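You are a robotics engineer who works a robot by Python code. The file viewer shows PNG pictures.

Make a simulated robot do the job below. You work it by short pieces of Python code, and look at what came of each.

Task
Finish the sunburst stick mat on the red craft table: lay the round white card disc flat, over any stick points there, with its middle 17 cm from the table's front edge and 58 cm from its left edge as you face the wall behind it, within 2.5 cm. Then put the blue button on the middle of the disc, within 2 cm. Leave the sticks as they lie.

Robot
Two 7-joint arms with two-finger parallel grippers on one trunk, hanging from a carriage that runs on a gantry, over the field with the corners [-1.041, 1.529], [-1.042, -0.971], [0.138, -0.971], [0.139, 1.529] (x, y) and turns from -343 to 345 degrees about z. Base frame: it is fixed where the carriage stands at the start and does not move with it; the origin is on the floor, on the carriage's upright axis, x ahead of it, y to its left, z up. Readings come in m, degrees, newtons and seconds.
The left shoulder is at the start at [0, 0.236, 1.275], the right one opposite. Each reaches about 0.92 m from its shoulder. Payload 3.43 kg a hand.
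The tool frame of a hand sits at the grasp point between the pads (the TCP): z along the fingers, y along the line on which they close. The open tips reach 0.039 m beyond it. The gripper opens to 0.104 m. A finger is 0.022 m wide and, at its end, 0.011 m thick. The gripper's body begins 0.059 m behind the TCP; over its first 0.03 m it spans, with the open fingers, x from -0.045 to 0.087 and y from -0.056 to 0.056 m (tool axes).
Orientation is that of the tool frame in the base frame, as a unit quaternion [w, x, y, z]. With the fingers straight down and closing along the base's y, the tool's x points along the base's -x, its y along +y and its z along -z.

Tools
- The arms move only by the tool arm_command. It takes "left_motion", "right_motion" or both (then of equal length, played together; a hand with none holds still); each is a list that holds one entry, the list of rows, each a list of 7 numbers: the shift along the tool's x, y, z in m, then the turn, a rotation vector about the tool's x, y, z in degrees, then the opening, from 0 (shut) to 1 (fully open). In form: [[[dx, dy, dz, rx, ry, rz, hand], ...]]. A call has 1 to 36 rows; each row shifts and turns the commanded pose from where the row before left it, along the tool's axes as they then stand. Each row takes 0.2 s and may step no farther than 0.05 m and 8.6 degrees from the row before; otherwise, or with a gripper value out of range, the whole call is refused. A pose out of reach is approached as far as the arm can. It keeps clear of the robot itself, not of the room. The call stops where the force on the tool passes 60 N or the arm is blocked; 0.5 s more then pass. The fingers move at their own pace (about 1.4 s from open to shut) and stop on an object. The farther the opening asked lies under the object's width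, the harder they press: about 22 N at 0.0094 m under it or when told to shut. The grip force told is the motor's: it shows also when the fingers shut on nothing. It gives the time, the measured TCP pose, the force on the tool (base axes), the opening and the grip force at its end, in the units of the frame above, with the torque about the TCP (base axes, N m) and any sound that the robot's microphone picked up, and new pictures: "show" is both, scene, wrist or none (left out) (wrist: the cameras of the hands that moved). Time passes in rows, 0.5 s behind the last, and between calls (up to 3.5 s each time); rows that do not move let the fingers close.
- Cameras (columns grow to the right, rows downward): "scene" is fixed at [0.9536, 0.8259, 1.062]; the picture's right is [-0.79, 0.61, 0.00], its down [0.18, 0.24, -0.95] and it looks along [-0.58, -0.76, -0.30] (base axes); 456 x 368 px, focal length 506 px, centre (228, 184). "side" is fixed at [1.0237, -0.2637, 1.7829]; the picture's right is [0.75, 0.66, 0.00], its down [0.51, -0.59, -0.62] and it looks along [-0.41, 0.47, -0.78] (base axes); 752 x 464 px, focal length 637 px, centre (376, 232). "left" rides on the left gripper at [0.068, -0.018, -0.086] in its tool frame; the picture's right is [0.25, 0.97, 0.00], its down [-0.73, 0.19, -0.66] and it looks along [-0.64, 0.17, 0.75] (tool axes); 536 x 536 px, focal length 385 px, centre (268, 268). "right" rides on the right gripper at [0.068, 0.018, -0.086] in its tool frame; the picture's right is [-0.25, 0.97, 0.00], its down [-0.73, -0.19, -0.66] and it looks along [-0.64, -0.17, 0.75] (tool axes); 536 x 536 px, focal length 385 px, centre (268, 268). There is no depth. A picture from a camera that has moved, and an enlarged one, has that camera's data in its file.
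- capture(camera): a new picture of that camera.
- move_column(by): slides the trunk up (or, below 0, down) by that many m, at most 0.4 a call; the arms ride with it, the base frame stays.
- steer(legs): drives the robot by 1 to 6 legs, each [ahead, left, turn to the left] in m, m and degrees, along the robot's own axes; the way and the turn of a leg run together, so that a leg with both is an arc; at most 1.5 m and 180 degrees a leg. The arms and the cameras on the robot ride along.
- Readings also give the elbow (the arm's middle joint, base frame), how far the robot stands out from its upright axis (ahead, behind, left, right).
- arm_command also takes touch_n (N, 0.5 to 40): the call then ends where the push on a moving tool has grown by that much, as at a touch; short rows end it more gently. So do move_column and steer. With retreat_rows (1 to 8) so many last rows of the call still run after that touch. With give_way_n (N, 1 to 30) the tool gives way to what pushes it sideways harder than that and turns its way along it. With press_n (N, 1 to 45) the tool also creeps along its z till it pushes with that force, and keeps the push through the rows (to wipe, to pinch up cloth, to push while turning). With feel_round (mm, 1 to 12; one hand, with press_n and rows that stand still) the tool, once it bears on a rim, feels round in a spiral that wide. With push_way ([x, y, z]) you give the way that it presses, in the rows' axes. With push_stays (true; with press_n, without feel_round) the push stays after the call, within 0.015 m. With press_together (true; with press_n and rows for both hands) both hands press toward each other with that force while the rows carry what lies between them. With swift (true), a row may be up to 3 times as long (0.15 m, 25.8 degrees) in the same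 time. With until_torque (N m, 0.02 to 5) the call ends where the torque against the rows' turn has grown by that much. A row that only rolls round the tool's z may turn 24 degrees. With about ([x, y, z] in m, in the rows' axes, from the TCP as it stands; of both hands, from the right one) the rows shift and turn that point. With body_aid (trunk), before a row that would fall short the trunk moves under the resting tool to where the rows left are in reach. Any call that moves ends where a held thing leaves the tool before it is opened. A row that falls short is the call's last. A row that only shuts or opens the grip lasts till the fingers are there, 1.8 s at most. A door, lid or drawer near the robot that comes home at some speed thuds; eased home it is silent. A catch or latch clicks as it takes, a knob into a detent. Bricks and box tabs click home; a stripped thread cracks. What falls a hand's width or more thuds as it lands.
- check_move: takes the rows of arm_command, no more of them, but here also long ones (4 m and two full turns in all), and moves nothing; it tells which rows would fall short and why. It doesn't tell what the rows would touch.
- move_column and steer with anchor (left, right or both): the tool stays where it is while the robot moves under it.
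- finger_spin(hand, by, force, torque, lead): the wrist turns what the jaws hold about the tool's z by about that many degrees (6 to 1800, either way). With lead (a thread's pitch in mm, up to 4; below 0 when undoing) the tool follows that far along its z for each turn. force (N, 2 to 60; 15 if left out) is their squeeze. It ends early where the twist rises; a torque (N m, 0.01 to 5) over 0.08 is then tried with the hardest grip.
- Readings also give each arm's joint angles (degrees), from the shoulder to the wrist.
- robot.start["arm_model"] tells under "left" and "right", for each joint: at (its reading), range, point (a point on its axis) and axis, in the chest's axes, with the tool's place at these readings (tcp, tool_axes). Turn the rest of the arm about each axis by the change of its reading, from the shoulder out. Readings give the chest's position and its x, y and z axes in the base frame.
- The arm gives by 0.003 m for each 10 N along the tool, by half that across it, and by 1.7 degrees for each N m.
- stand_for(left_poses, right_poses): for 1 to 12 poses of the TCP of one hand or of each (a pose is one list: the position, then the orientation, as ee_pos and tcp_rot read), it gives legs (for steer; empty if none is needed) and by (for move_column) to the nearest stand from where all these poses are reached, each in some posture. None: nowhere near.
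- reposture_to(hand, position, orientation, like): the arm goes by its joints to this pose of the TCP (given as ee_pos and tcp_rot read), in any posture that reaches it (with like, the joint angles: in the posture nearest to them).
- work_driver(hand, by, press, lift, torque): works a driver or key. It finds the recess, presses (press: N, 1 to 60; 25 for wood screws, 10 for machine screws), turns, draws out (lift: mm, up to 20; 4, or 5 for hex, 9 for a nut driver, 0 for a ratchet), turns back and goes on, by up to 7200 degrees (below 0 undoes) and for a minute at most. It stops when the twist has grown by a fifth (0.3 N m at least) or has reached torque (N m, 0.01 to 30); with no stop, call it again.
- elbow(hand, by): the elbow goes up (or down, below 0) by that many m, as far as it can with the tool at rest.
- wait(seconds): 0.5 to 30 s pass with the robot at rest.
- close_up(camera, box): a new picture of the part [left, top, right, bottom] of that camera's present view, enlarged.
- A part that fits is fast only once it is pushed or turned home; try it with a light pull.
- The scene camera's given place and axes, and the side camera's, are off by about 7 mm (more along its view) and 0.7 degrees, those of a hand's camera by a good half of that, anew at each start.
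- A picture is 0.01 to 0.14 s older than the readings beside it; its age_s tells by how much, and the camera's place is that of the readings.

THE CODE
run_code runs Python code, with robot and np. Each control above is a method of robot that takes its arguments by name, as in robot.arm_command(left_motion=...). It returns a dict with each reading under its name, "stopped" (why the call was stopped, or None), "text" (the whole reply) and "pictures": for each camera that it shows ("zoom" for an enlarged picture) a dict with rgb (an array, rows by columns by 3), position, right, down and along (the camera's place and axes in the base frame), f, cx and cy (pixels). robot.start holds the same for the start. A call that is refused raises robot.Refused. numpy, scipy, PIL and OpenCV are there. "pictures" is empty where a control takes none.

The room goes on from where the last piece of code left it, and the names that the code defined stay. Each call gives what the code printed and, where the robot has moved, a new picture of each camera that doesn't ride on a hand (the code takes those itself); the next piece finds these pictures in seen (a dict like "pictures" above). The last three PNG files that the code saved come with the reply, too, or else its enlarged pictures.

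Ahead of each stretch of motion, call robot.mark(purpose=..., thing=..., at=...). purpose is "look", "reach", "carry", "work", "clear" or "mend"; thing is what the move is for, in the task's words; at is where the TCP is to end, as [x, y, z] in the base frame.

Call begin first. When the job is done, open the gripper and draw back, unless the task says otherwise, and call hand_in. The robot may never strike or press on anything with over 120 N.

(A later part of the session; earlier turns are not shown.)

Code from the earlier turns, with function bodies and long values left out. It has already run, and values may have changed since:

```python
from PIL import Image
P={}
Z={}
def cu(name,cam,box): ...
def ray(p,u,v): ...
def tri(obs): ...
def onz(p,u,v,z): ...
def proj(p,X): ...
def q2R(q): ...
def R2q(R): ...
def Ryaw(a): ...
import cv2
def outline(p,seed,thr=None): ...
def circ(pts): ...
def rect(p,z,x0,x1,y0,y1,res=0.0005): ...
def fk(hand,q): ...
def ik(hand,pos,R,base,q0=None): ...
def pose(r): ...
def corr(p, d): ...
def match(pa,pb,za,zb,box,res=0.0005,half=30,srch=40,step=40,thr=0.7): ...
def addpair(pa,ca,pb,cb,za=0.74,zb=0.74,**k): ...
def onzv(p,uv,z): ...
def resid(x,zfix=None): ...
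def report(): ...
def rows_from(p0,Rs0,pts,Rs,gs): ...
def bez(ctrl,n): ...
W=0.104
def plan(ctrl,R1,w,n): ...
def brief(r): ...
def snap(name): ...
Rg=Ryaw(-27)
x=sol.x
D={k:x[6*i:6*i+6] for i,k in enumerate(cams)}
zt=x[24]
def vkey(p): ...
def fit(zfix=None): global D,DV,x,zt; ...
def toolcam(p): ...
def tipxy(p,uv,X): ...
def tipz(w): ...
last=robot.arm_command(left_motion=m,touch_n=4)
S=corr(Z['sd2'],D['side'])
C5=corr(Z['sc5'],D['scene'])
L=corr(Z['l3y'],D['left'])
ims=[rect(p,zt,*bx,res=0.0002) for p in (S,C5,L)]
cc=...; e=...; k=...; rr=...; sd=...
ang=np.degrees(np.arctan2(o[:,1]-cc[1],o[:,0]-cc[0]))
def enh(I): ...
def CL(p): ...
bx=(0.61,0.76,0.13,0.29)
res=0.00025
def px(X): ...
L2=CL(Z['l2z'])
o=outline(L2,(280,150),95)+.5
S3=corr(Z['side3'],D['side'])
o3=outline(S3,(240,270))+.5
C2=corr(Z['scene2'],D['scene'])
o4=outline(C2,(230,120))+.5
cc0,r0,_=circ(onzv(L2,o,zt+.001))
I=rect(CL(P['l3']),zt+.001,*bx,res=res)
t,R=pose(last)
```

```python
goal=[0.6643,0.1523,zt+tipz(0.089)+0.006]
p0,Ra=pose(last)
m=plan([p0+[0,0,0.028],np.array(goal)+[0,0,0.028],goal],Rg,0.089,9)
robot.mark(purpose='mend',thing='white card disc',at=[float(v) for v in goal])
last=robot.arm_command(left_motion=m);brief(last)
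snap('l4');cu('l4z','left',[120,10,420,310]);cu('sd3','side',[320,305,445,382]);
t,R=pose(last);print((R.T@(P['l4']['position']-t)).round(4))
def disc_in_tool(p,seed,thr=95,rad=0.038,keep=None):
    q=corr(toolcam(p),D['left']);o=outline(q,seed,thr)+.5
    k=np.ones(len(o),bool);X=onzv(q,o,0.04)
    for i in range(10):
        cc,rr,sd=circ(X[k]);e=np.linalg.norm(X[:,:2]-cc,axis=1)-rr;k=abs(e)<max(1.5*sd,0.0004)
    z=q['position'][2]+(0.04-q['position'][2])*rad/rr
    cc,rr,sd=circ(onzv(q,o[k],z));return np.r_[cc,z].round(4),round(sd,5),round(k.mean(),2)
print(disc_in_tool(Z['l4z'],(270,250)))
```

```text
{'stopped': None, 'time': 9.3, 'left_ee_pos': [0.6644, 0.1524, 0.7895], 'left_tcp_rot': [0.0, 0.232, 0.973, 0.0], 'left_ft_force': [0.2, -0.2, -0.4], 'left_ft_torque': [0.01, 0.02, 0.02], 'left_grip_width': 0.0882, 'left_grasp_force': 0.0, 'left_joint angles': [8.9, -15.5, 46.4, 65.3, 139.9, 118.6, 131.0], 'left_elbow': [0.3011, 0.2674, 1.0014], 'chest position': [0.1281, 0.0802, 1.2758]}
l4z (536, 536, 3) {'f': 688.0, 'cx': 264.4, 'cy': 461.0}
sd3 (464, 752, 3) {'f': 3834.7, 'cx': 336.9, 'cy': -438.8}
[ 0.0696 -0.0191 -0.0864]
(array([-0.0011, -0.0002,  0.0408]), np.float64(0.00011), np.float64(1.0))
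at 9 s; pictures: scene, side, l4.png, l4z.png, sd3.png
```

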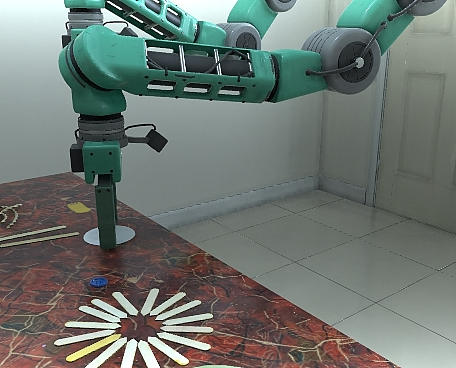

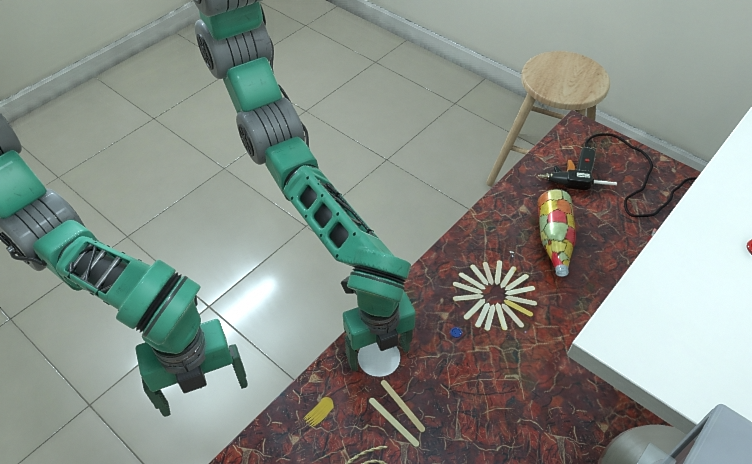

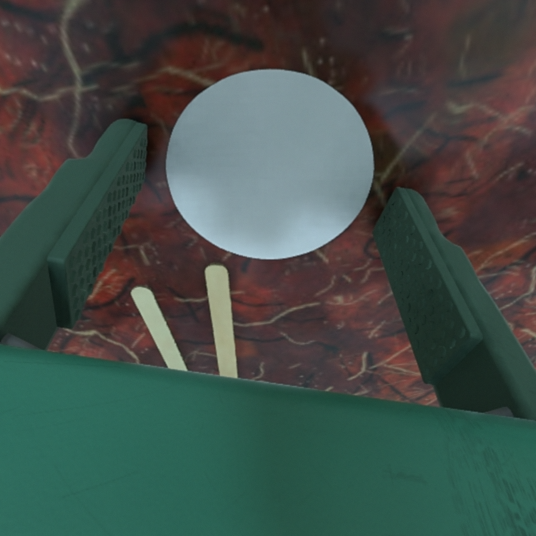

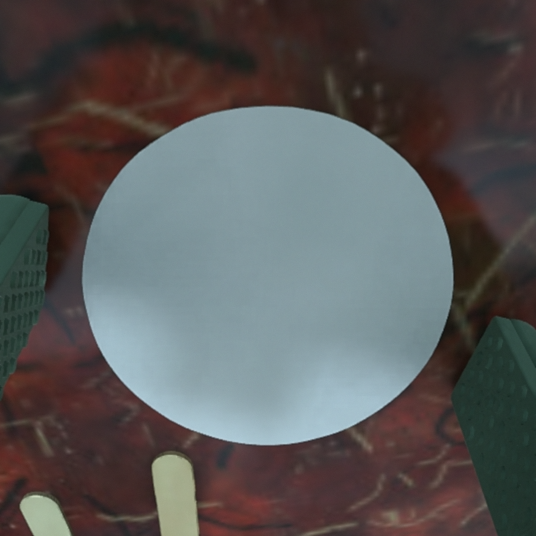

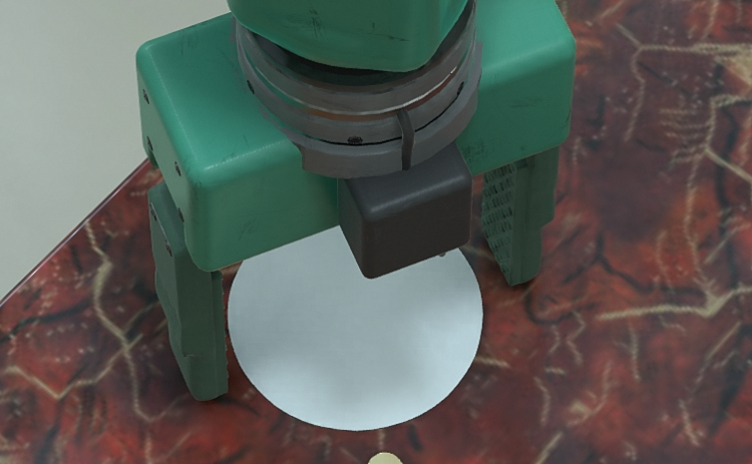

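```python
g=0.089/W
m=[[[-0.0004 if i<2 else 0,0,0.001 if i<4 else 0.0006,0,0,0,g] for i in range(13)]]
robot.mark(purpose='reach',thing='white card disc',at=[0.665,0.152,0.784])
last=robot.arm_command(left_motion=m,touch_n=5);brief(last)
snap('l5');cu('l5z','left',[120,10,420,310]);cu('sc7','scene',[76,208,146,264]);
t,R=pose(last);print((R.T@(P['l5']['position']-t)).round(4))
print(disc_in_tool(Z['l5z'],(270,250)))
```

```text
{'stopped': "stopped in row 7 (left hand): the force on the tool changed by as much as was asked; the commanded pose now lies on the row's line, as far along as the tool got", 'time': 11.1, 'left_ee_pos': [0.6643, 0.1516, 0.7867], 'left_tcp_rot': [0.0, 0.231, 0.973, 0.0], 'left_ft_force': [-1.0, -0.1, 0.0], 'left_ft_torque': [0.04, 0.0, -0.02], 'left_grip_width': 0.0882, 'left_grasp_force': 0.1, 'left_joint angles': [8.9, -15.1, 46.0, 65.1, 140.2, 118.1, 131.3], 'left_elbow': [0.3061, 0.2704, 1.0012], 'chest position': [0.1282, 0.0802, 1.2757]}
l5z (536, 536, 3) {'f': 688.0, 'cx': 264.4, 'cy': 461.0}
sc7 (368, 456, 3) {'f': 3293.2, 'cx': 990.2, 'cy': -154.7}
[ 0.0693 -0.0162 -0.086 ]
(array([-0.0001, -0.0002,  0.0382]), np.float64(0.00011), np.float64(1.0))
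at 11 s; pictures: scene, side, l5.png, l5z.png, sc7.png
```

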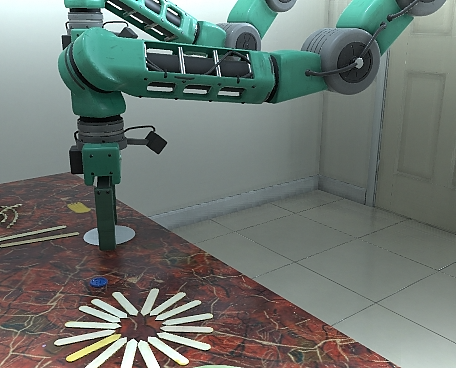

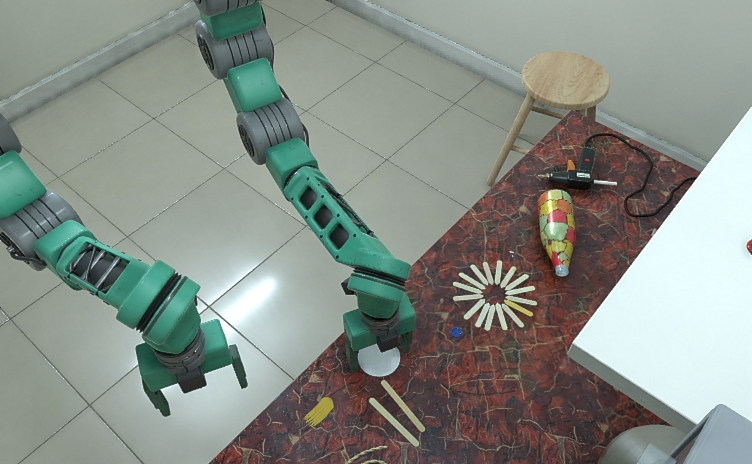

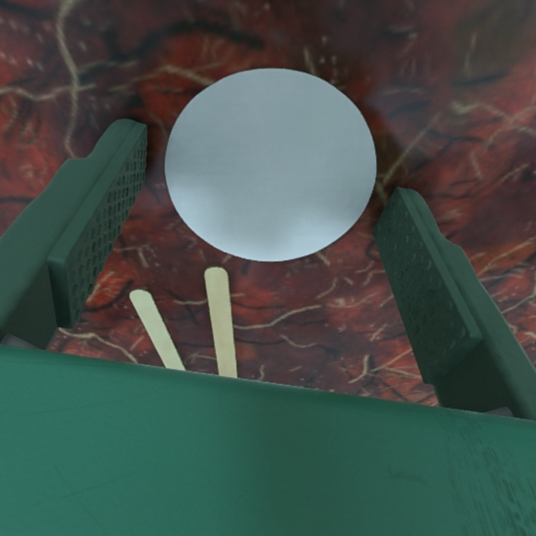

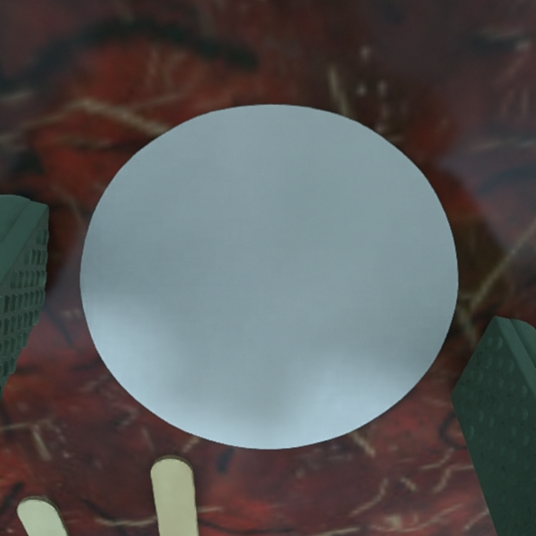

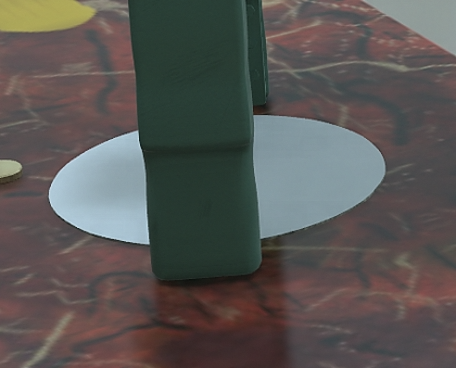

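```python
m=[[[0,0,dz,0,0,0,w/W] for dz,w in [(0.0013,0.0845),(0.0013,0.0805),(0.0013,0.0805),(0.001,0.0805),(0,0.0805),(0,0.0805)]]]
robot.mark(purpose='reach',thing='white card disc',at=[0.665,0.152,0.783])
last=robot.arm_command(left_motion=m);brief(last);print([ (k,last[k]) for k in last if 'mean' in k])
cu('l6z','left',[120,10,420,310]);cu('sc8','scene',[76,208,146,264]);
print(disc_in_tool(Z['l6z'],(270,250)),tipz(last['left_grip_width']))
```

```text
{'stopped': None, 'time': 12.4, 'left_ee_pos': [0.6639, 0.153, 0.7853], 'left_tcp_rot': [0.0, 0.231, 0.973, 0.0], 'left_ft_force': [-4.1, 0.2, 7.0], 'left_mean force': [-3.24, 1.21, 7.42], 'left_ft_torque': [0.01, 0.06, -0.03], 'left_grip_width': 0.0804, 'left_grasp_force': 0.0, 'left_joint angles': [8.8, -15.0, 45.7, 65.0, 140.3, 117.8, 131.5], 'left_elbow': [0.3061, 0.2704, 1.0012], 'chest position': [0.128, 0.0804, 1.2758]}
[('left_mean force', [-3.24, 1.21, 7.42]), ('right_mean force', [0.44, 0.13, -0.16])]
l6z (536, 536, 3) {'f': 688.0, 'cx': 264.4, 'cy': 461.0}
sc8 (368, 456, 3) {'f': 3293.2, 'cx': 990.2, 'cy': -154.7}
(array([-0.0002, -0.0003,  0.0367]), np.float64(0.00012), np.float64(0.97)) 0.034752
at 12 s; pictures: scene, side, l6z.png, sc8.png
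```

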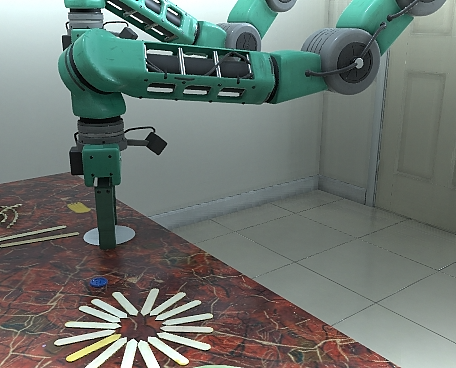

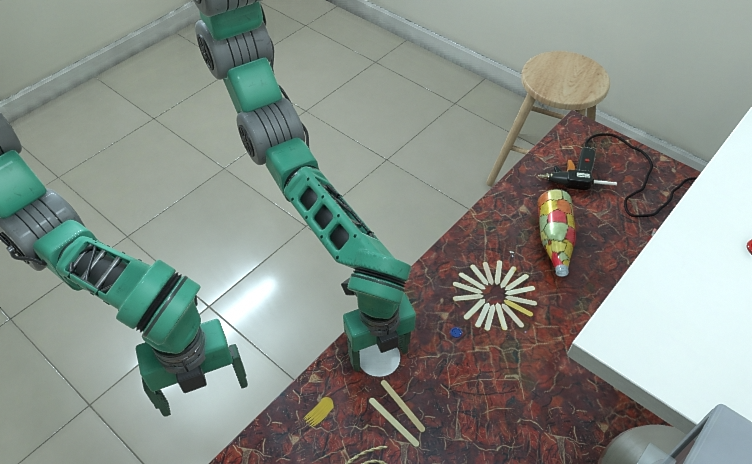

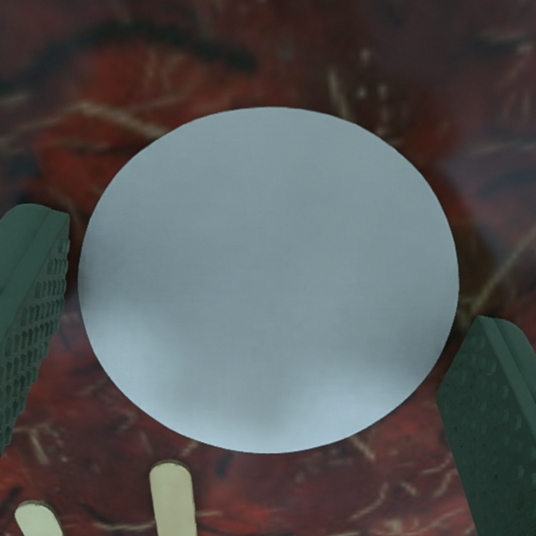

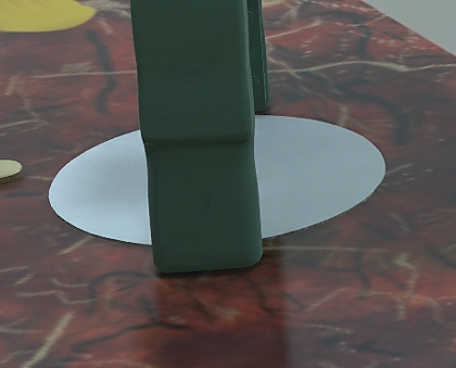

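```python
m=[[[0,0,dz,0,0,0,w/W] for dz,w in [(0.0001,0.077),(0.0003,0.0735),(0.0003,0.0735),(0,0.0735),(0,0.0735)]]]
robot.mark(purpose='reach',thing='white card disc',at=[0.664,0.153,0.784])
last=robot.arm_command(left_motion=m);brief(last)
cu('l7z','left',[120,10,420,310]);cu('sc9','scene',[76,208,146,264]);
print(disc_in_tool(Z['l7z'],(270,250)),tipz(last['left_grip_width']))
```

```text
{'stopped': None, 'time': 14.0, 'left_ee_pos': [0.6647, 0.1533, 0.7844], 'left_tcp_rot': [0.0, 0.231, 0.973, 0.0], 'left_ft_force': [-2.4, 2.5, 6.5], 'left_mean force': [-1.87, 1.52, 6.7], 'left_ft_torque': [-0.01, 0.1, -0.02], 'left_grip_width': 0.076, 'left_grasp_force': 4.7, 'left_joint angles': [8.9, -14.8, 45.5, 64.8, 140.5, 117.6, 131.7], 'left_elbow': [0.306, 0.2708, 0.9989], 'chest position': [0.1282, 0.0806, 1.2758]}
l7z (536, 536, 3) {'f': 688.0, 'cx': 264.4, 'cy': 461.0}
sc9 (368, 456, 3) {'f': 3293.2, 'cx': 990.2, 'cy': -154.7}
(array([0.0002, 0.0003, 0.0357]), np.float64(0.00012), np.float64(0.94)) 0.033960000000000004
at 14 s; pictures: scene, side, l7z.png, sc9.png
```

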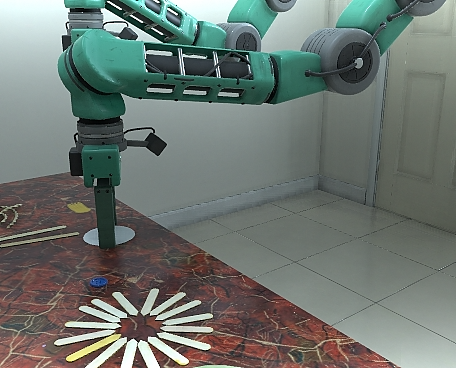

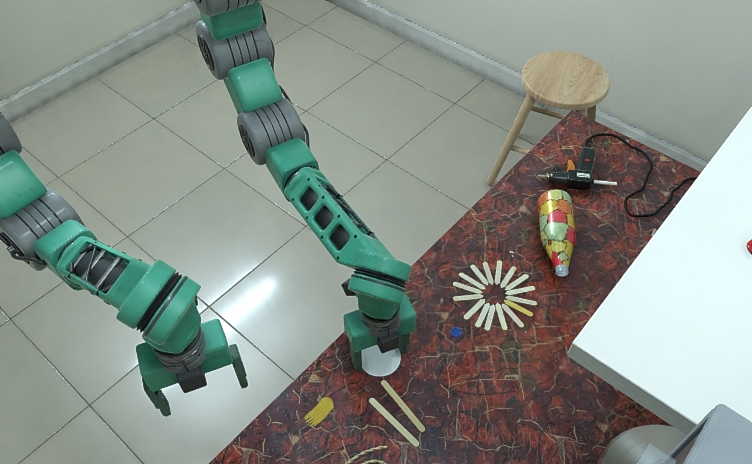

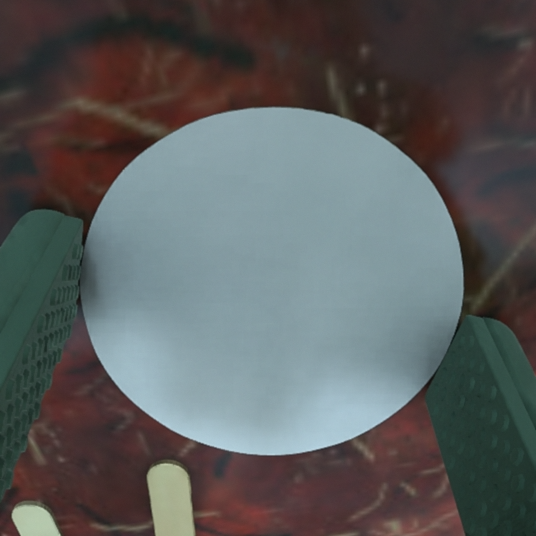

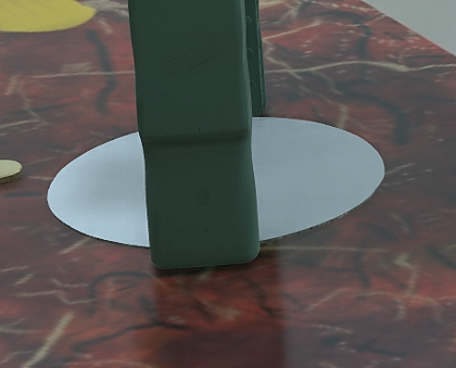

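```python
gd=0.0735/W
p0,Ra=pose(last);z_grip=p0[2]
dirn=np.array([0.083,0.245,0]);dirn/=np.linalg.norm(dirn)
pts=[p0+[0,0,h]+dirn*d for h,d in [(0.0015,0),(0.004,0),(0.008,0),(0.014,0.001),(0.020,0.003),(0.025,0.006),(0.027,0.009)]]
robot.mark(purpose='carry',thing='white card disc',at=[0.748,0.3975,0.788])
last=robot.arm_command(left_motion=rows_from(p0,Ra,pts,[Ra]*len(pts),[gd]*len(pts)));brief(last)
cu('l8z','left',[120,10,420,310]);cu('sc10','scene',[66,185,166,265]);
print(disc_in_tool(Z['l8z'],(270,250)))
```

```text
{'stopped': None, 'time': 15.9, 'left_ee_pos': [0.6664, 0.1619, 0.8079], 'left_tcp_rot': [0.0, 0.231, 0.973, 0.0], 'left_ft_force': [-0.2, -0.2, -0.6], 'left_ft_torque': [-0.01, 0.0, 0.01], 'left_grip_width': 0.076, 'left_grasp_force': 4.5, 'left_joint angles': [10.0, -16.1, 48.4, 66.3, 137.9, 122.2, 127.9], 'left_elbow': [0.3032, 0.2673, 1.0028], 'chest position': [0.1281, 0.0802, 1.2758]}
l8z (536, 536, 3) {'f': 688.0, 'cx': 264.4, 'cy': 461.0}
sc10 (368, 456, 3) {'f': 2305.2, 'cx': 738.7, 'cy': -3.0}
(array([0.0002, 0.0003, 0.0358]), np.float64(0.00011), np.float64(0.69))
at 16 s; pictures: scene, side, l8z.png, sc10.png
```

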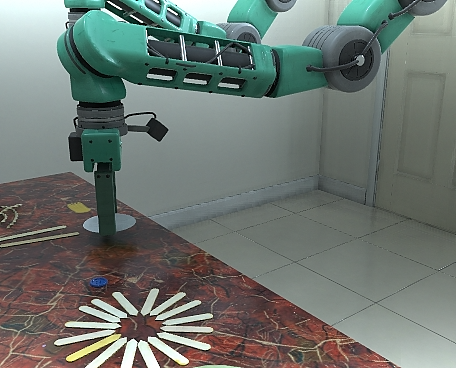

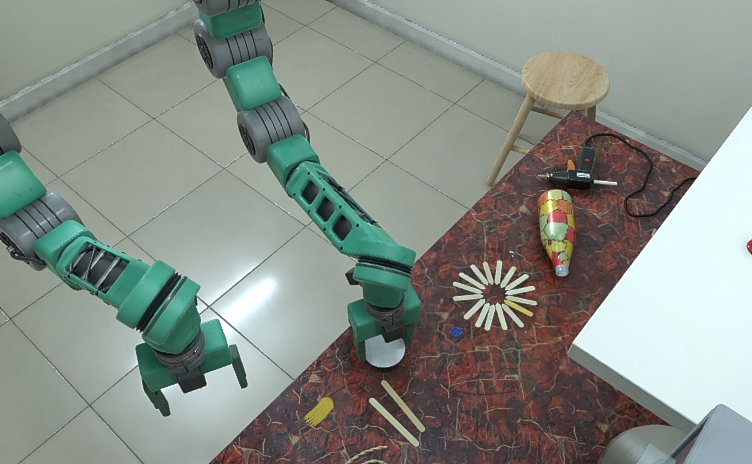

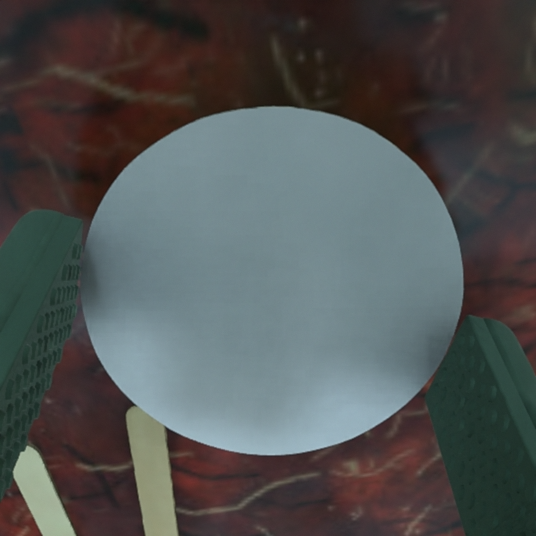

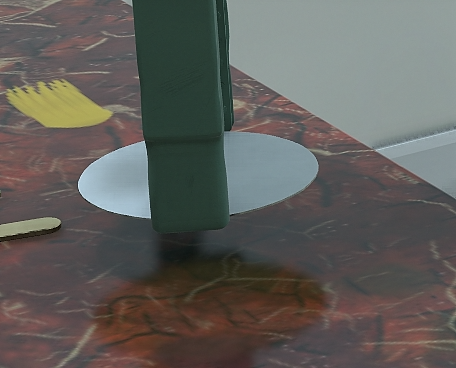

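```python
p0,Ra=pose(last)
goal=np.array([0.748,0.3972,0.793])
m=plan([p0+dirn*0.06+[0,0,0.012],goal+[0,0,0.035],goal],Ra,0.0735,14)
print(robot.check_move(left_motion=m)['text'])
robot.mark(purpose='carry',thing='white card disc',at=[0.748,0.3972,0.788])
last=robot.arm_command(left_motion=m);brief(last)
snap('l9');cu('l9z','left',[120,10,420,310]);print(disc_in_tool(Z['l9z'],(270,250)))
Image.fromarray(P['l9']['rgb']).save('l9.png');cu('sc11','scene',[45,240,225,368]);cu('sd4','side',[430,250,560,340]);
```

```text
every row is in reach
{'stopped': None, 'time': 19.1, 'left_ee_pos': [0.7479, 0.3957, 0.7926], 'left_tcp_rot': [-0.001, 0.232, 0.973, 0.002], 'left_ft_force': [-1.0, 0.8, 0.4], 'left_ft_torque': [-0.02, -0.05, -0.01], 'left_grip_width': 0.076, 'left_grasp_force': 4.7, 'left_joint angles': [38.2, 2.8, 40.3, 50.5, 141.9, 114.6, 103.9], 'left_elbow': [0.3764, 0.3198, 1.0188], 'chest position': [0.128, 0.0801, 1.2758]}
l9z (536, 536, 3) {'f': 688.0, 'cx': 264.4, 'cy': 461.0}
(array([ 0.0185, -0.005 ,  0.0024]), np.float64(0.00103), np.float64(0.2))
sc11 (368, 456, 3) {'f': 1280.7, 'cx': 463.6, 'cy': -98.1}
sd4 (464, 752, 3) {'f': 3286.2, 'cx': -237.5, 'cy': -92.8}
at 19 s; pictures: scene, side, l9.png, sc11.png, sd4.png
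```

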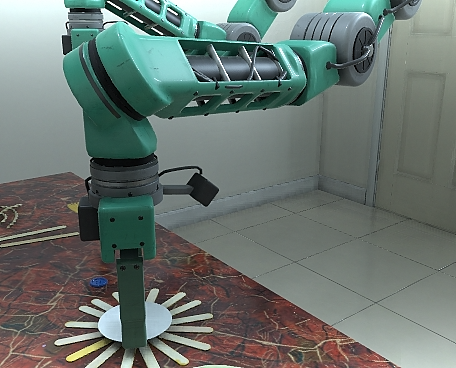

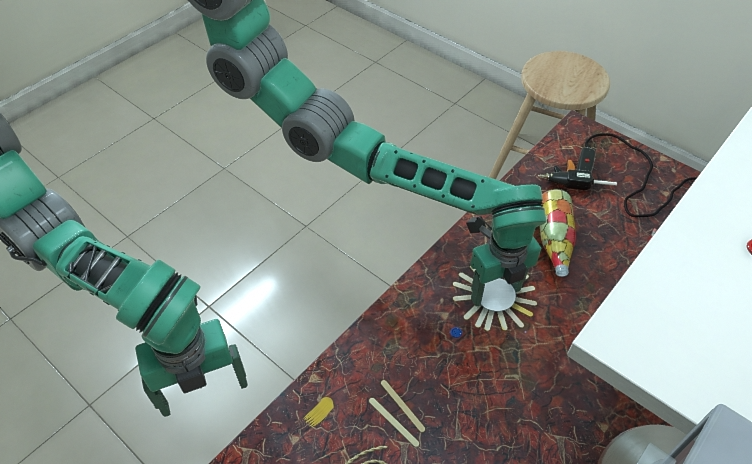

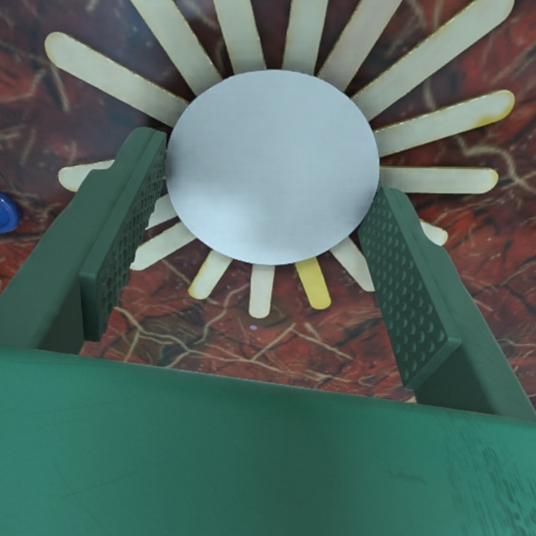

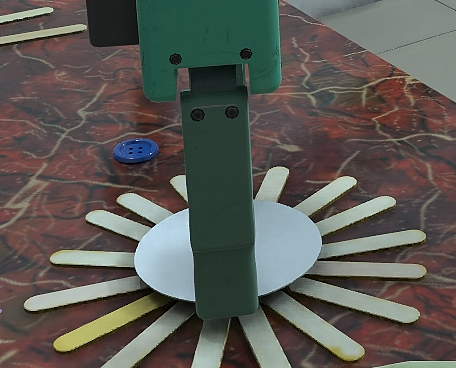

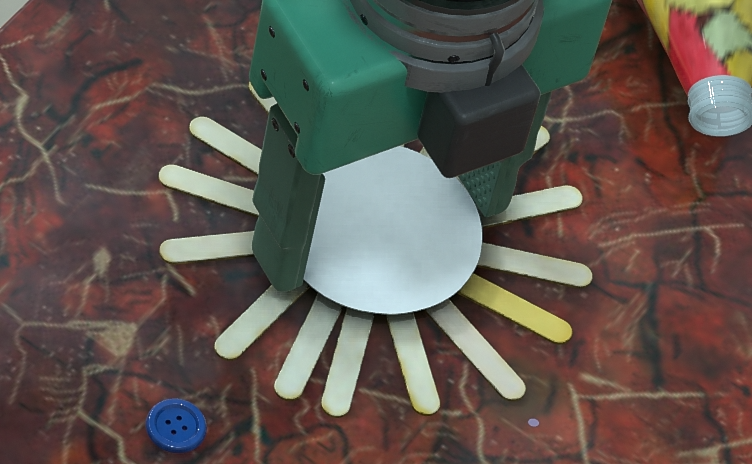

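```python
def disc_outline(p,seed):
    im=cv2.GaussianBlur(p['rgb'].astype(np.float32),(0,0),0.7)
    m=((im[...,2]>im[...,1]+1)&(im[...,2]>105)).astype(np.uint8);m=cv2.morphologyEx(m,cv2.MORPH_OPEN,np.ones((3,3)))
    n,lab=cv2.connectedComponents(m);m=(lab==lab[seed[1],seed[0]]).astype(np.uint8)
    cs,_=cv2.findContours(m,cv2.RETR_EXTERNAL,cv2.CHAIN_APPROX_NONE);return max(cs,key=len)[:,0,:]+.5
def rcirc(X,tol=0.0005,rr=(0.035,0.041)):
    rng=np.random.default_rng(0);best=None
    for i in range(1500):
        cc,r_,_=circ(X[rng.choice(len(X),3,replace=False)])
        if not rr[0]<r_<rr[1]:continue
        k=abs(np.linalg.norm(X[:,:2]-cc,axis=1)-r_)<tol
        if best is None or k.sum()>best.sum():best=k
    return best
A=corr(Z['sc11'],D['scene']);B=corr(Z['sd4'],D['side'])
oa=np.vstack([disc_outline(A,(160,255)),disc_outline(A,(290,245))]);ob=disc_outline(B,(400,250))
oa=oa[rcirc(onzv(A,oa,0.756))];ob=ob[rcirc(onzv(B,ob,0.756))]
for z in(0.754,0.755,0.756,0.757,0.758):print(z,np.r_[circ(onzv(A,oa,z))[:2]].round(4),np.r_[circ(onzv(B,ob,z))[:2]].round(4))
print('stick ends',tri([(A,57,346),(B,567,337)]),tri([(A,51,256),(B,428,413)]),'speck')
cu('sc12','scene',[55,335,95,367]);cu('bt','side',[440,322,474,343]);
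```

```text
0.754 [0.7466 0.3922 0.0383] [0.7478 0.3983 0.0381]
0.755 [0.7473 0.3937 0.0382] [0.7481 0.3976 0.038 ]
0.756 [0.748  0.3951 0.0381] [0.7483 0.397  0.038 ]
0.757 [0.7487 0.3965 0.038 ] [0.7486 0.3964 0.0379]
0.758 [0.7494 0.398  0.0378] [0.7489 0.3957 0.0379]
stick ends (array([0.8259, 0.4059, 0.7493]), [0.0, 0.0]) (array([0.8055, 0.3461, 0.7493]), [0.0002, 0.0002]) speck
sc12 (368, 456, 3) {'f': 5763.1, 'cx': 1972.2, 'cy': -1719.8}
bt (464, 752, 3) {'f': 10198.6, 'cx': -920.0, 'cy': -1376.0}
at 19 s; pictures: sc12.png, bt.png
```

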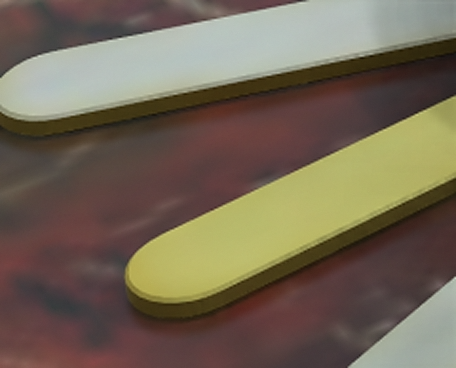

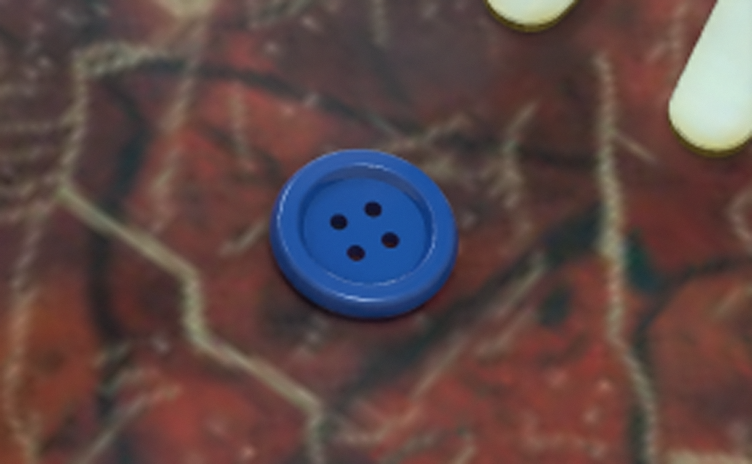

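```python
m=[[[0,0,dz,0,0,0,gd] for dz in (0.002,0.002,0.0014,0.0008)]]
robot.mark(purpose='carry',thing='white card disc',at=[0.748,0.396,0.7866])
last=robot.arm_command(left_motion=m,touch_n=3);brief(last)
robot.mark(purpose='clear',thing='white card disc',at=[0.748,0.396,0.808])
go=0.080/W
m=[[[0,0,dz,0,0,0,go] for dz in (0,-0.0005,-0.003,-0.008,-0.010)]]
last=robot.arm_command(left_motion=m);brief(last)
snap('l10');cu('sc13','scene',[45,240,225,368]);cu('sd5','side',[430,250,560,340]);
```

```text
{'stopped': None, 'time': 20.3, 'left_ee_pos': [0.7501, 0.3967, 0.7878], 'left_tcp_rot': [0.0, 0.231, 0.973, 0.003], 'left_ft_force': [0.4, -0.2, -0.6], 'left_ft_torque': [0.0, -0.03, 0.01], 'left_grip_width': 0.076, 'left_grasp_force': 4.5, 'left_joint angles': [38.2, 3.3, 39.4, 50.1, 142.5, 113.3, 104.5], 'left_elbow': [0.381, 0.3197, 1.0204], 'chest position': [0.1282, 0.0802, 1.2758]}
{'stopped': None, 'time': 22.3, 'left_ee_pos': [0.7486, 0.3964, 0.8081], 'left_tcp_rot': [0.001, 0.232, 0.973, 0.003], 'left_ft_force': [0.4, -0.7, -0.4], 'left_ft_torque': [0.0, -0.03, -0.01], 'left_grip_width': 0.0802, 'left_grasp_force': 0.1, 'left_joint angles': [38.2, 2.2, 41.9, 51.5, 140.4, 117.3, 102.4], 'left_elbow': [0.3788, 0.3211, 1.0213], 'chest position': [0.1281, 0.0801, 1.2757]}
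sc13 (368, 456, 3) {'f': 1280.7, 'cx': 463.6, 'cy': -98.1}
sd5 (464, 752, 3) {'f': 3286.2, 'cx': -237.5, 'cy': -92.8}
at 22 s; pictures: scene, side, l10.png, sc13.png, sd5.png
```

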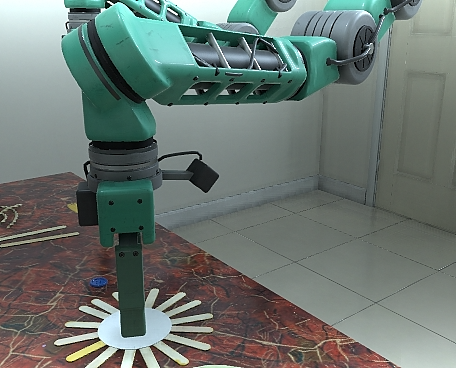

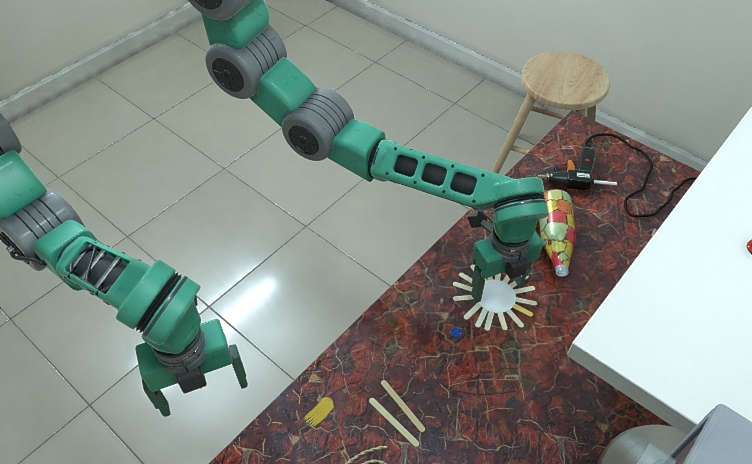

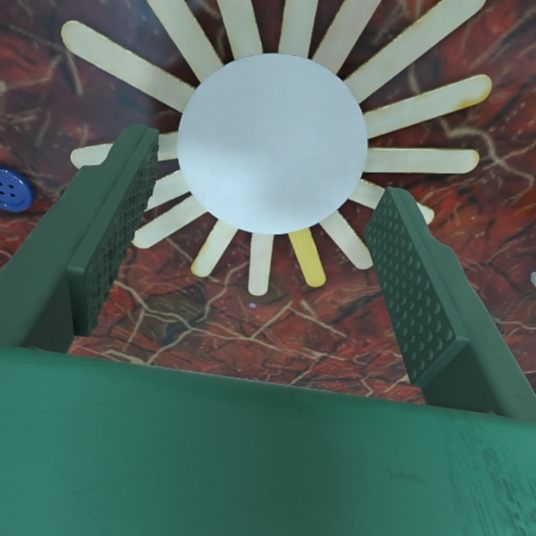

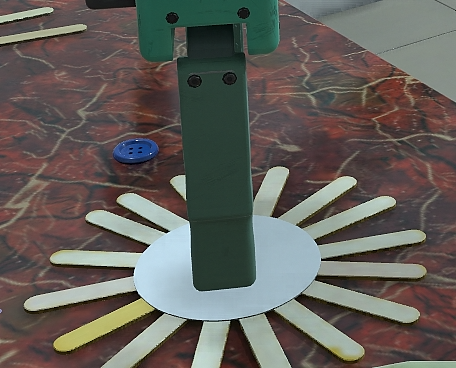

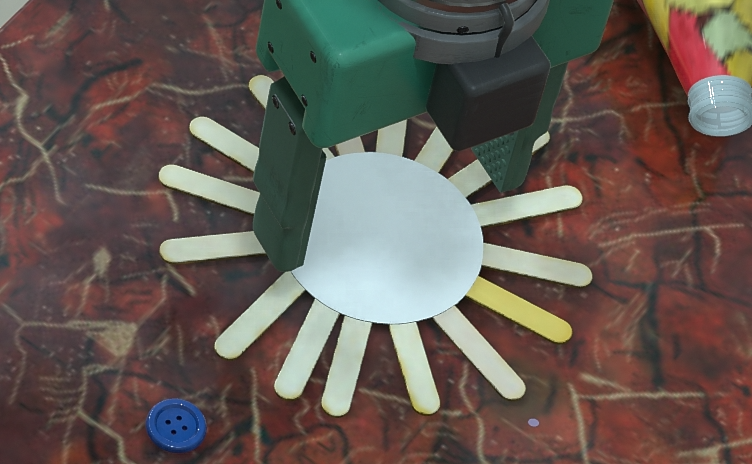

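```python
B=corr(Z['sd5'],D['side']);ob=disc_outline(B,(400,250));X=onzv(B,ob,zt+.0025);dc=circ(X[rcirc(X)]);print('disc',dc)
p0,Ra=pose(last);Rb=Ryaw(-55)
goal=np.array([0.7403,0.2822,0.788])
m=plan([p0+[0,-0.03,0.008],goal+[0,0,0.035],goal],Rb,0.033,9)
print(robot.check_move(left_motion=m)['text'])
robot.mark(purpose='reach',thing='blue button',at=[0.7403,0.2822,0.776])
last=robot.arm_command(left_motion=m);brief(last)
cu('l11z','left',[180,60,380,260]);cu('sc14','scene',[55,245,155,325]);cu('sd6','side',[400,280,530,360]);
```

```text
disc (array([0.74985178, 0.39744088]), np.float64(0.037701043755071335), np.float64(0.00024328548660935729))
every row is in reach
{'stopped': None, 'time': 24.7, 'left_ee_pos': [0.741, 0.2826, 0.7892], 'left_tcp_rot': [0.0, 0.462, 0.887, -0.002], 'left_ft_force': [0.5, 0.7, 0.4], 'left_ft_torque': [-0.02, 0.02, 0.0], 'left_grip_width': 0.0329, 'left_grasp_force': 0.1, 'left_joint angles': [25.8, -2.0, 43.2, 52.1, 142.2, 114.5, 88.1], 'left_elbow': [0.362, 0.2889, 1.0209], 'chest position': [0.1288, 0.0802, 1.2782]}
l11z (536, 536, 3) {'f': 1032.0, 'cx': 235.8, 'cy': 557.4}
sc14 (368, 456, 3) {'f': 2305.2, 'cx': 788.9, 'cy': -276.6}
sd6 (464, 752, 3) {'f': 3687.2, 'cx': -138.8, 'cy': -277.0}
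at 25 s; pictures: scene, side, l11z.png, sc14.png, sd6.png
```

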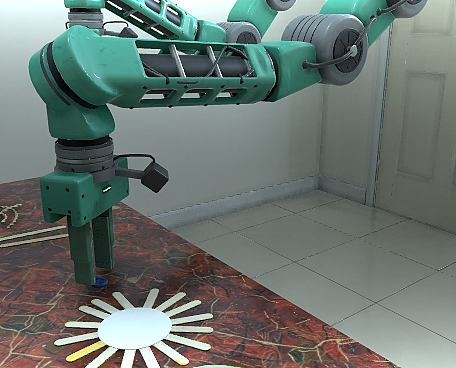

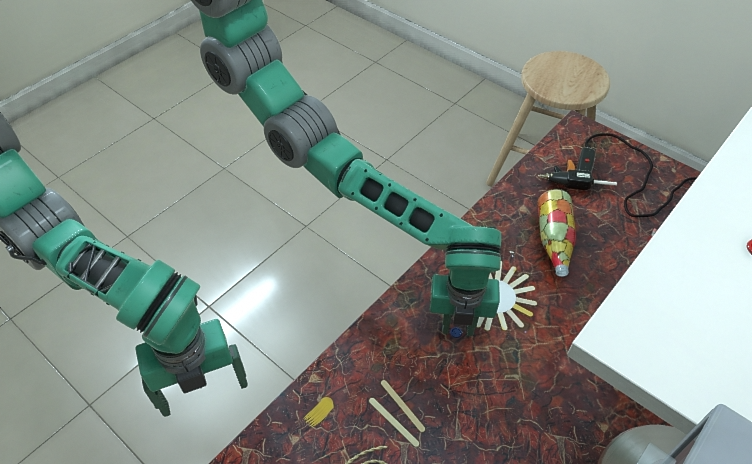

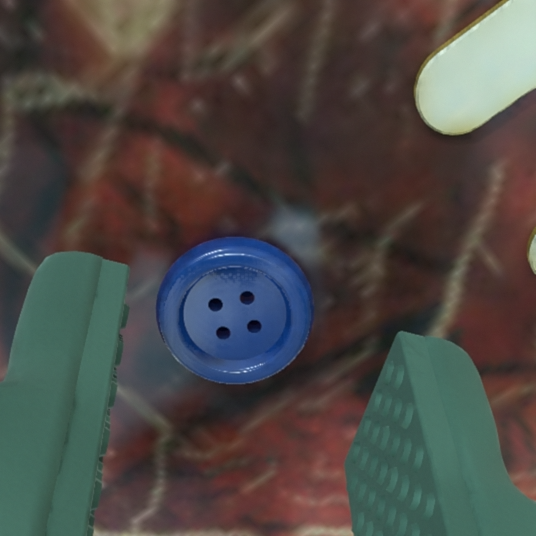

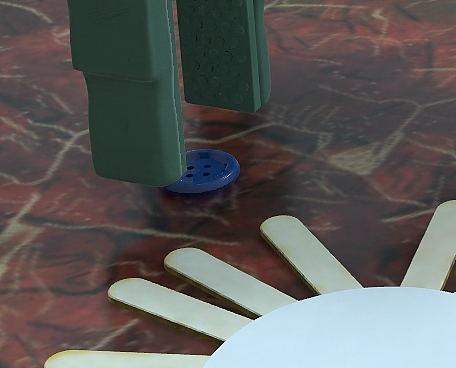

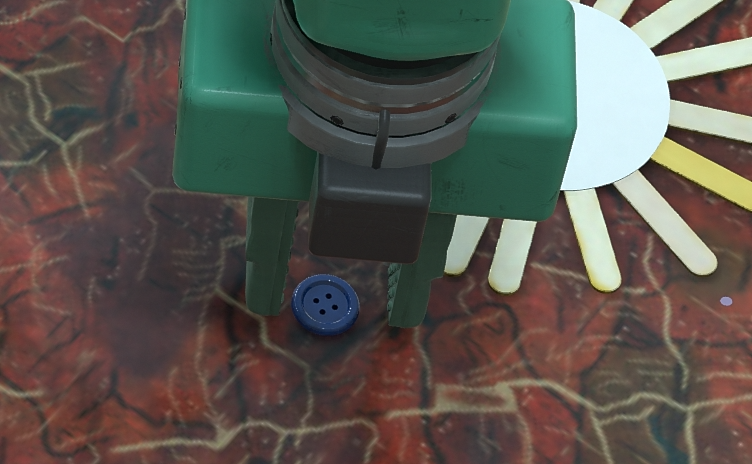

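```python
p=Z['l11z']
print(tipxy(p,(129,264),x[25]),tipxy(p,(398,331),x[25]),tipxy(p,(344,465),-x[25]),tipz(0.0329))
q=corr(toolcam(p),D['left'])
for z in(0.036,0.038,0.04):print(z,onz(q,235,311,z).round(4),np.linalg.norm(onz(q,156,308,z)-onz(q,314,312,z)))
A=corr(Z['sc14'],D['scene']);B=corr(Z['sd6'],D['side'])
print('button',tri([(A,199,170),(B,325.5,304)]))
print('tip B outer far corner',tri([(A,96,177),(B,420,326)]))
```

```text
[ 0.0106 -0.0171  0.0268] [0.0106 0.0168 0.0263] [-0.0106  0.0169  0.0262] 0.026202000000000003
0.036 [ 0.0031 -0.0021  0.036 ] 0.020918589965987007
0.038 [ 0.002  -0.0018  0.038 ] 0.021256096628874815
0.04 [ 0.001  -0.0015  0.04  ] 0.021593603291762627
button (array([0.7398, 0.283 , 0.75  ]), [0.0001, 0.0001])
tip B outer far corner (array([0.7703, 0.29  , 0.7611]), [0.0001, 0.0001])
at 25 s; pictures: none, as the robot has not moved
```

```python
gb=0.018/W
m=[[[0.0009,-0.0009,0.003,0,0,0,0.033/W],[0.0009,-0.0009,0.004,0,0,0,0.029/W],[0,0,0.0035,0,0,0,0.029/W],[0,0,0.002,0,0,0,0.0255/W],[0,0,0.0014,0,0,0,0.0255/W],[0,0,0.0003,0,0,0,0.0255/W],[0,0,0.0003,0,0,0,gb],[0,0,0,0,0,0,gb]]]
robot.mark(purpose='reach',thing='blue button',at=[0.739,0.283,0.7747])
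last=robot.arm_command(left_motion=m);brief(last);r_bg=last
cu('l12z','left',[180,90,380,290]);cu('sc15','scene',[70,255,130,303]);cu('sd7','side',[400,280,530,360]);
```

```text
{'stopped': None, 'time': 26.8, 'left_ee_pos': [0.7372, 0.2831, 0.7745], 'left_tcp_rot': [-0.001, 0.461, 0.887, -0.001], 'left_ft_force': [-0.2, -0.3, 0.4], 'left_ft_torque': [0.02, 0.01, 0.01], 'left_grip_width': 0.0218, 'left_grasp_force': 5.8, 'left_joint angles': [25.9, -1.9, 41.7, 52.0, 143.5, 112.2, 89.3], 'left_elbow': [0.3621, 0.2907, 1.0151], 'chest position': [0.1289, 0.0802, 1.2782]}
l12z (536, 536, 3) {'f': 1032.0, 'cx': 235.8, 'cy': 477.0}
sc15 (368, 456, 3) {'f': 3842.1, 'cx': 1200.8, 'cy': -538.0}
sd7 (464, 752, 3) {'f': 3687.2, 'cx': -138.8, 'cy': -277.0}
at 27 s; pictures: scene, side, l12z.png, sc15.png, sd7.png
```

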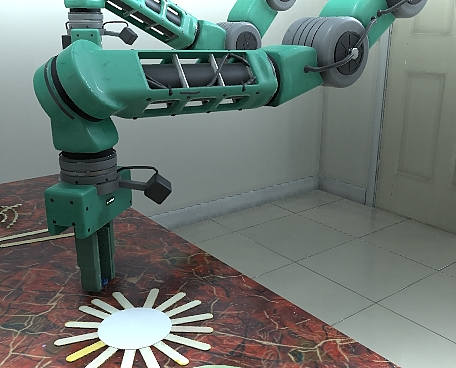

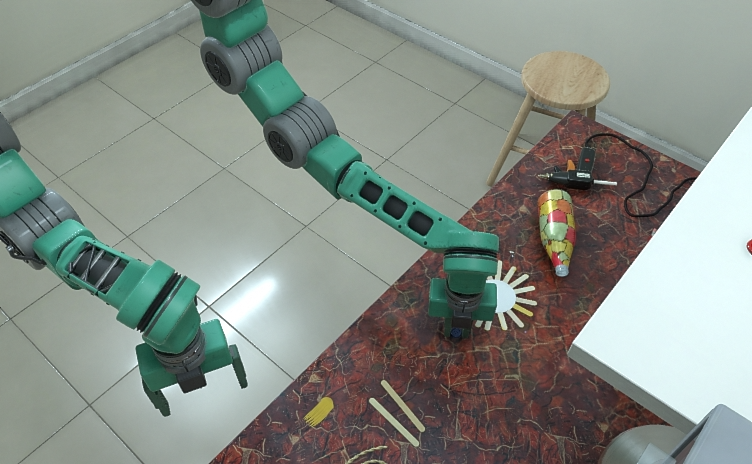

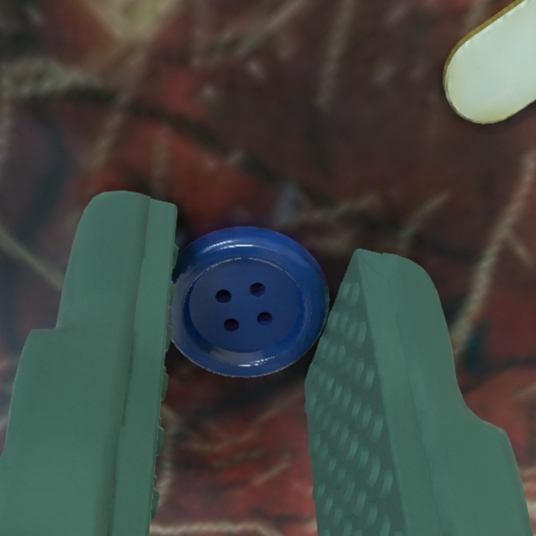

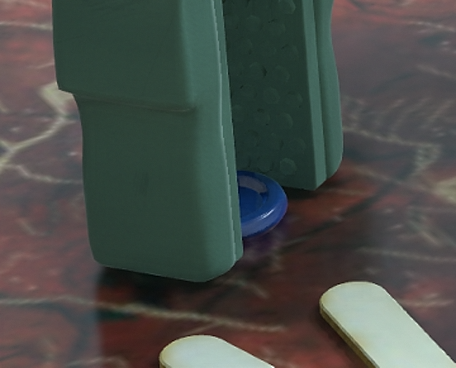

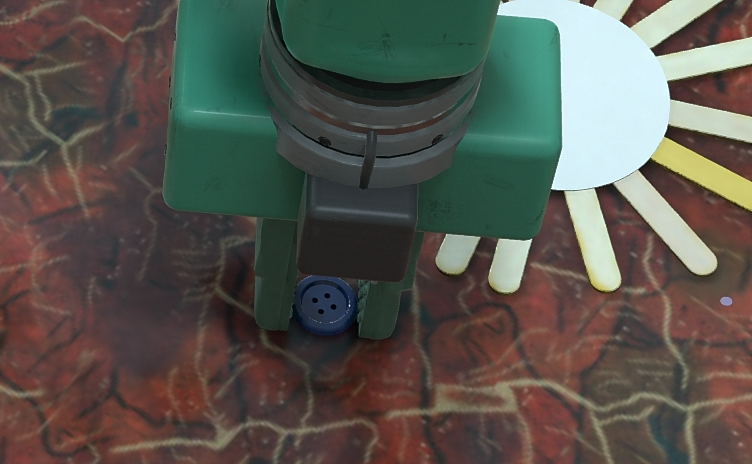

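```python
p0,Ra=pose(last);goal=p0+[0.0100,0.1144,0.0065]
m=plan([p0+[0,0,0.04],goal+[0,0,0.035],goal],Ra,0.018,11)
robot.mark(purpose='carry',thing='blue button',at=[0.749,0.3974,0.778])
last=robot.arm_command(left_motion=m);brief(last)
cu('l13z','left',[140,50,420,330]);cu('sc16','scene',[85,285,185,365]);cu('sd8','side',[445,258,555,330]);
```

```text
{'stopped': None, 'time': 29.5, 'left_ee_pos': [0.7491, 0.3971, 0.7814], 'left_tcp_rot': [-0.001, 0.462, 0.887, -0.001], 'left_ft_force': [-0.6, -0.5, 0.2], 'left_ft_torque': [0.02, 0.02, -0.04], 'left_grip_width': 0.0218, 'left_grasp_force': 5.9, 'left_joint angles': [38.4, 3.6, 39.9, 47.6, 143.8, 111.5, 77.1], 'left_elbow': [0.3805, 0.3205, 1.0258], 'chest position': [0.1288, 0.0802, 1.2782]}
l13z (536, 536, 3) {'f': 737.1, 'cx': 245.0, 'cy': 417.3}
sc16 (368, 456, 3) {'f': 2305.2, 'cx': 652.1, 'cy': -459.0}
sd8 (464, 752, 3) {'f': 4107.8, 'cx': -423.1, 'cy': -167.6}
at 30 s; pictures: scene, side, l13z.png, sc16.png, sd8.png
```

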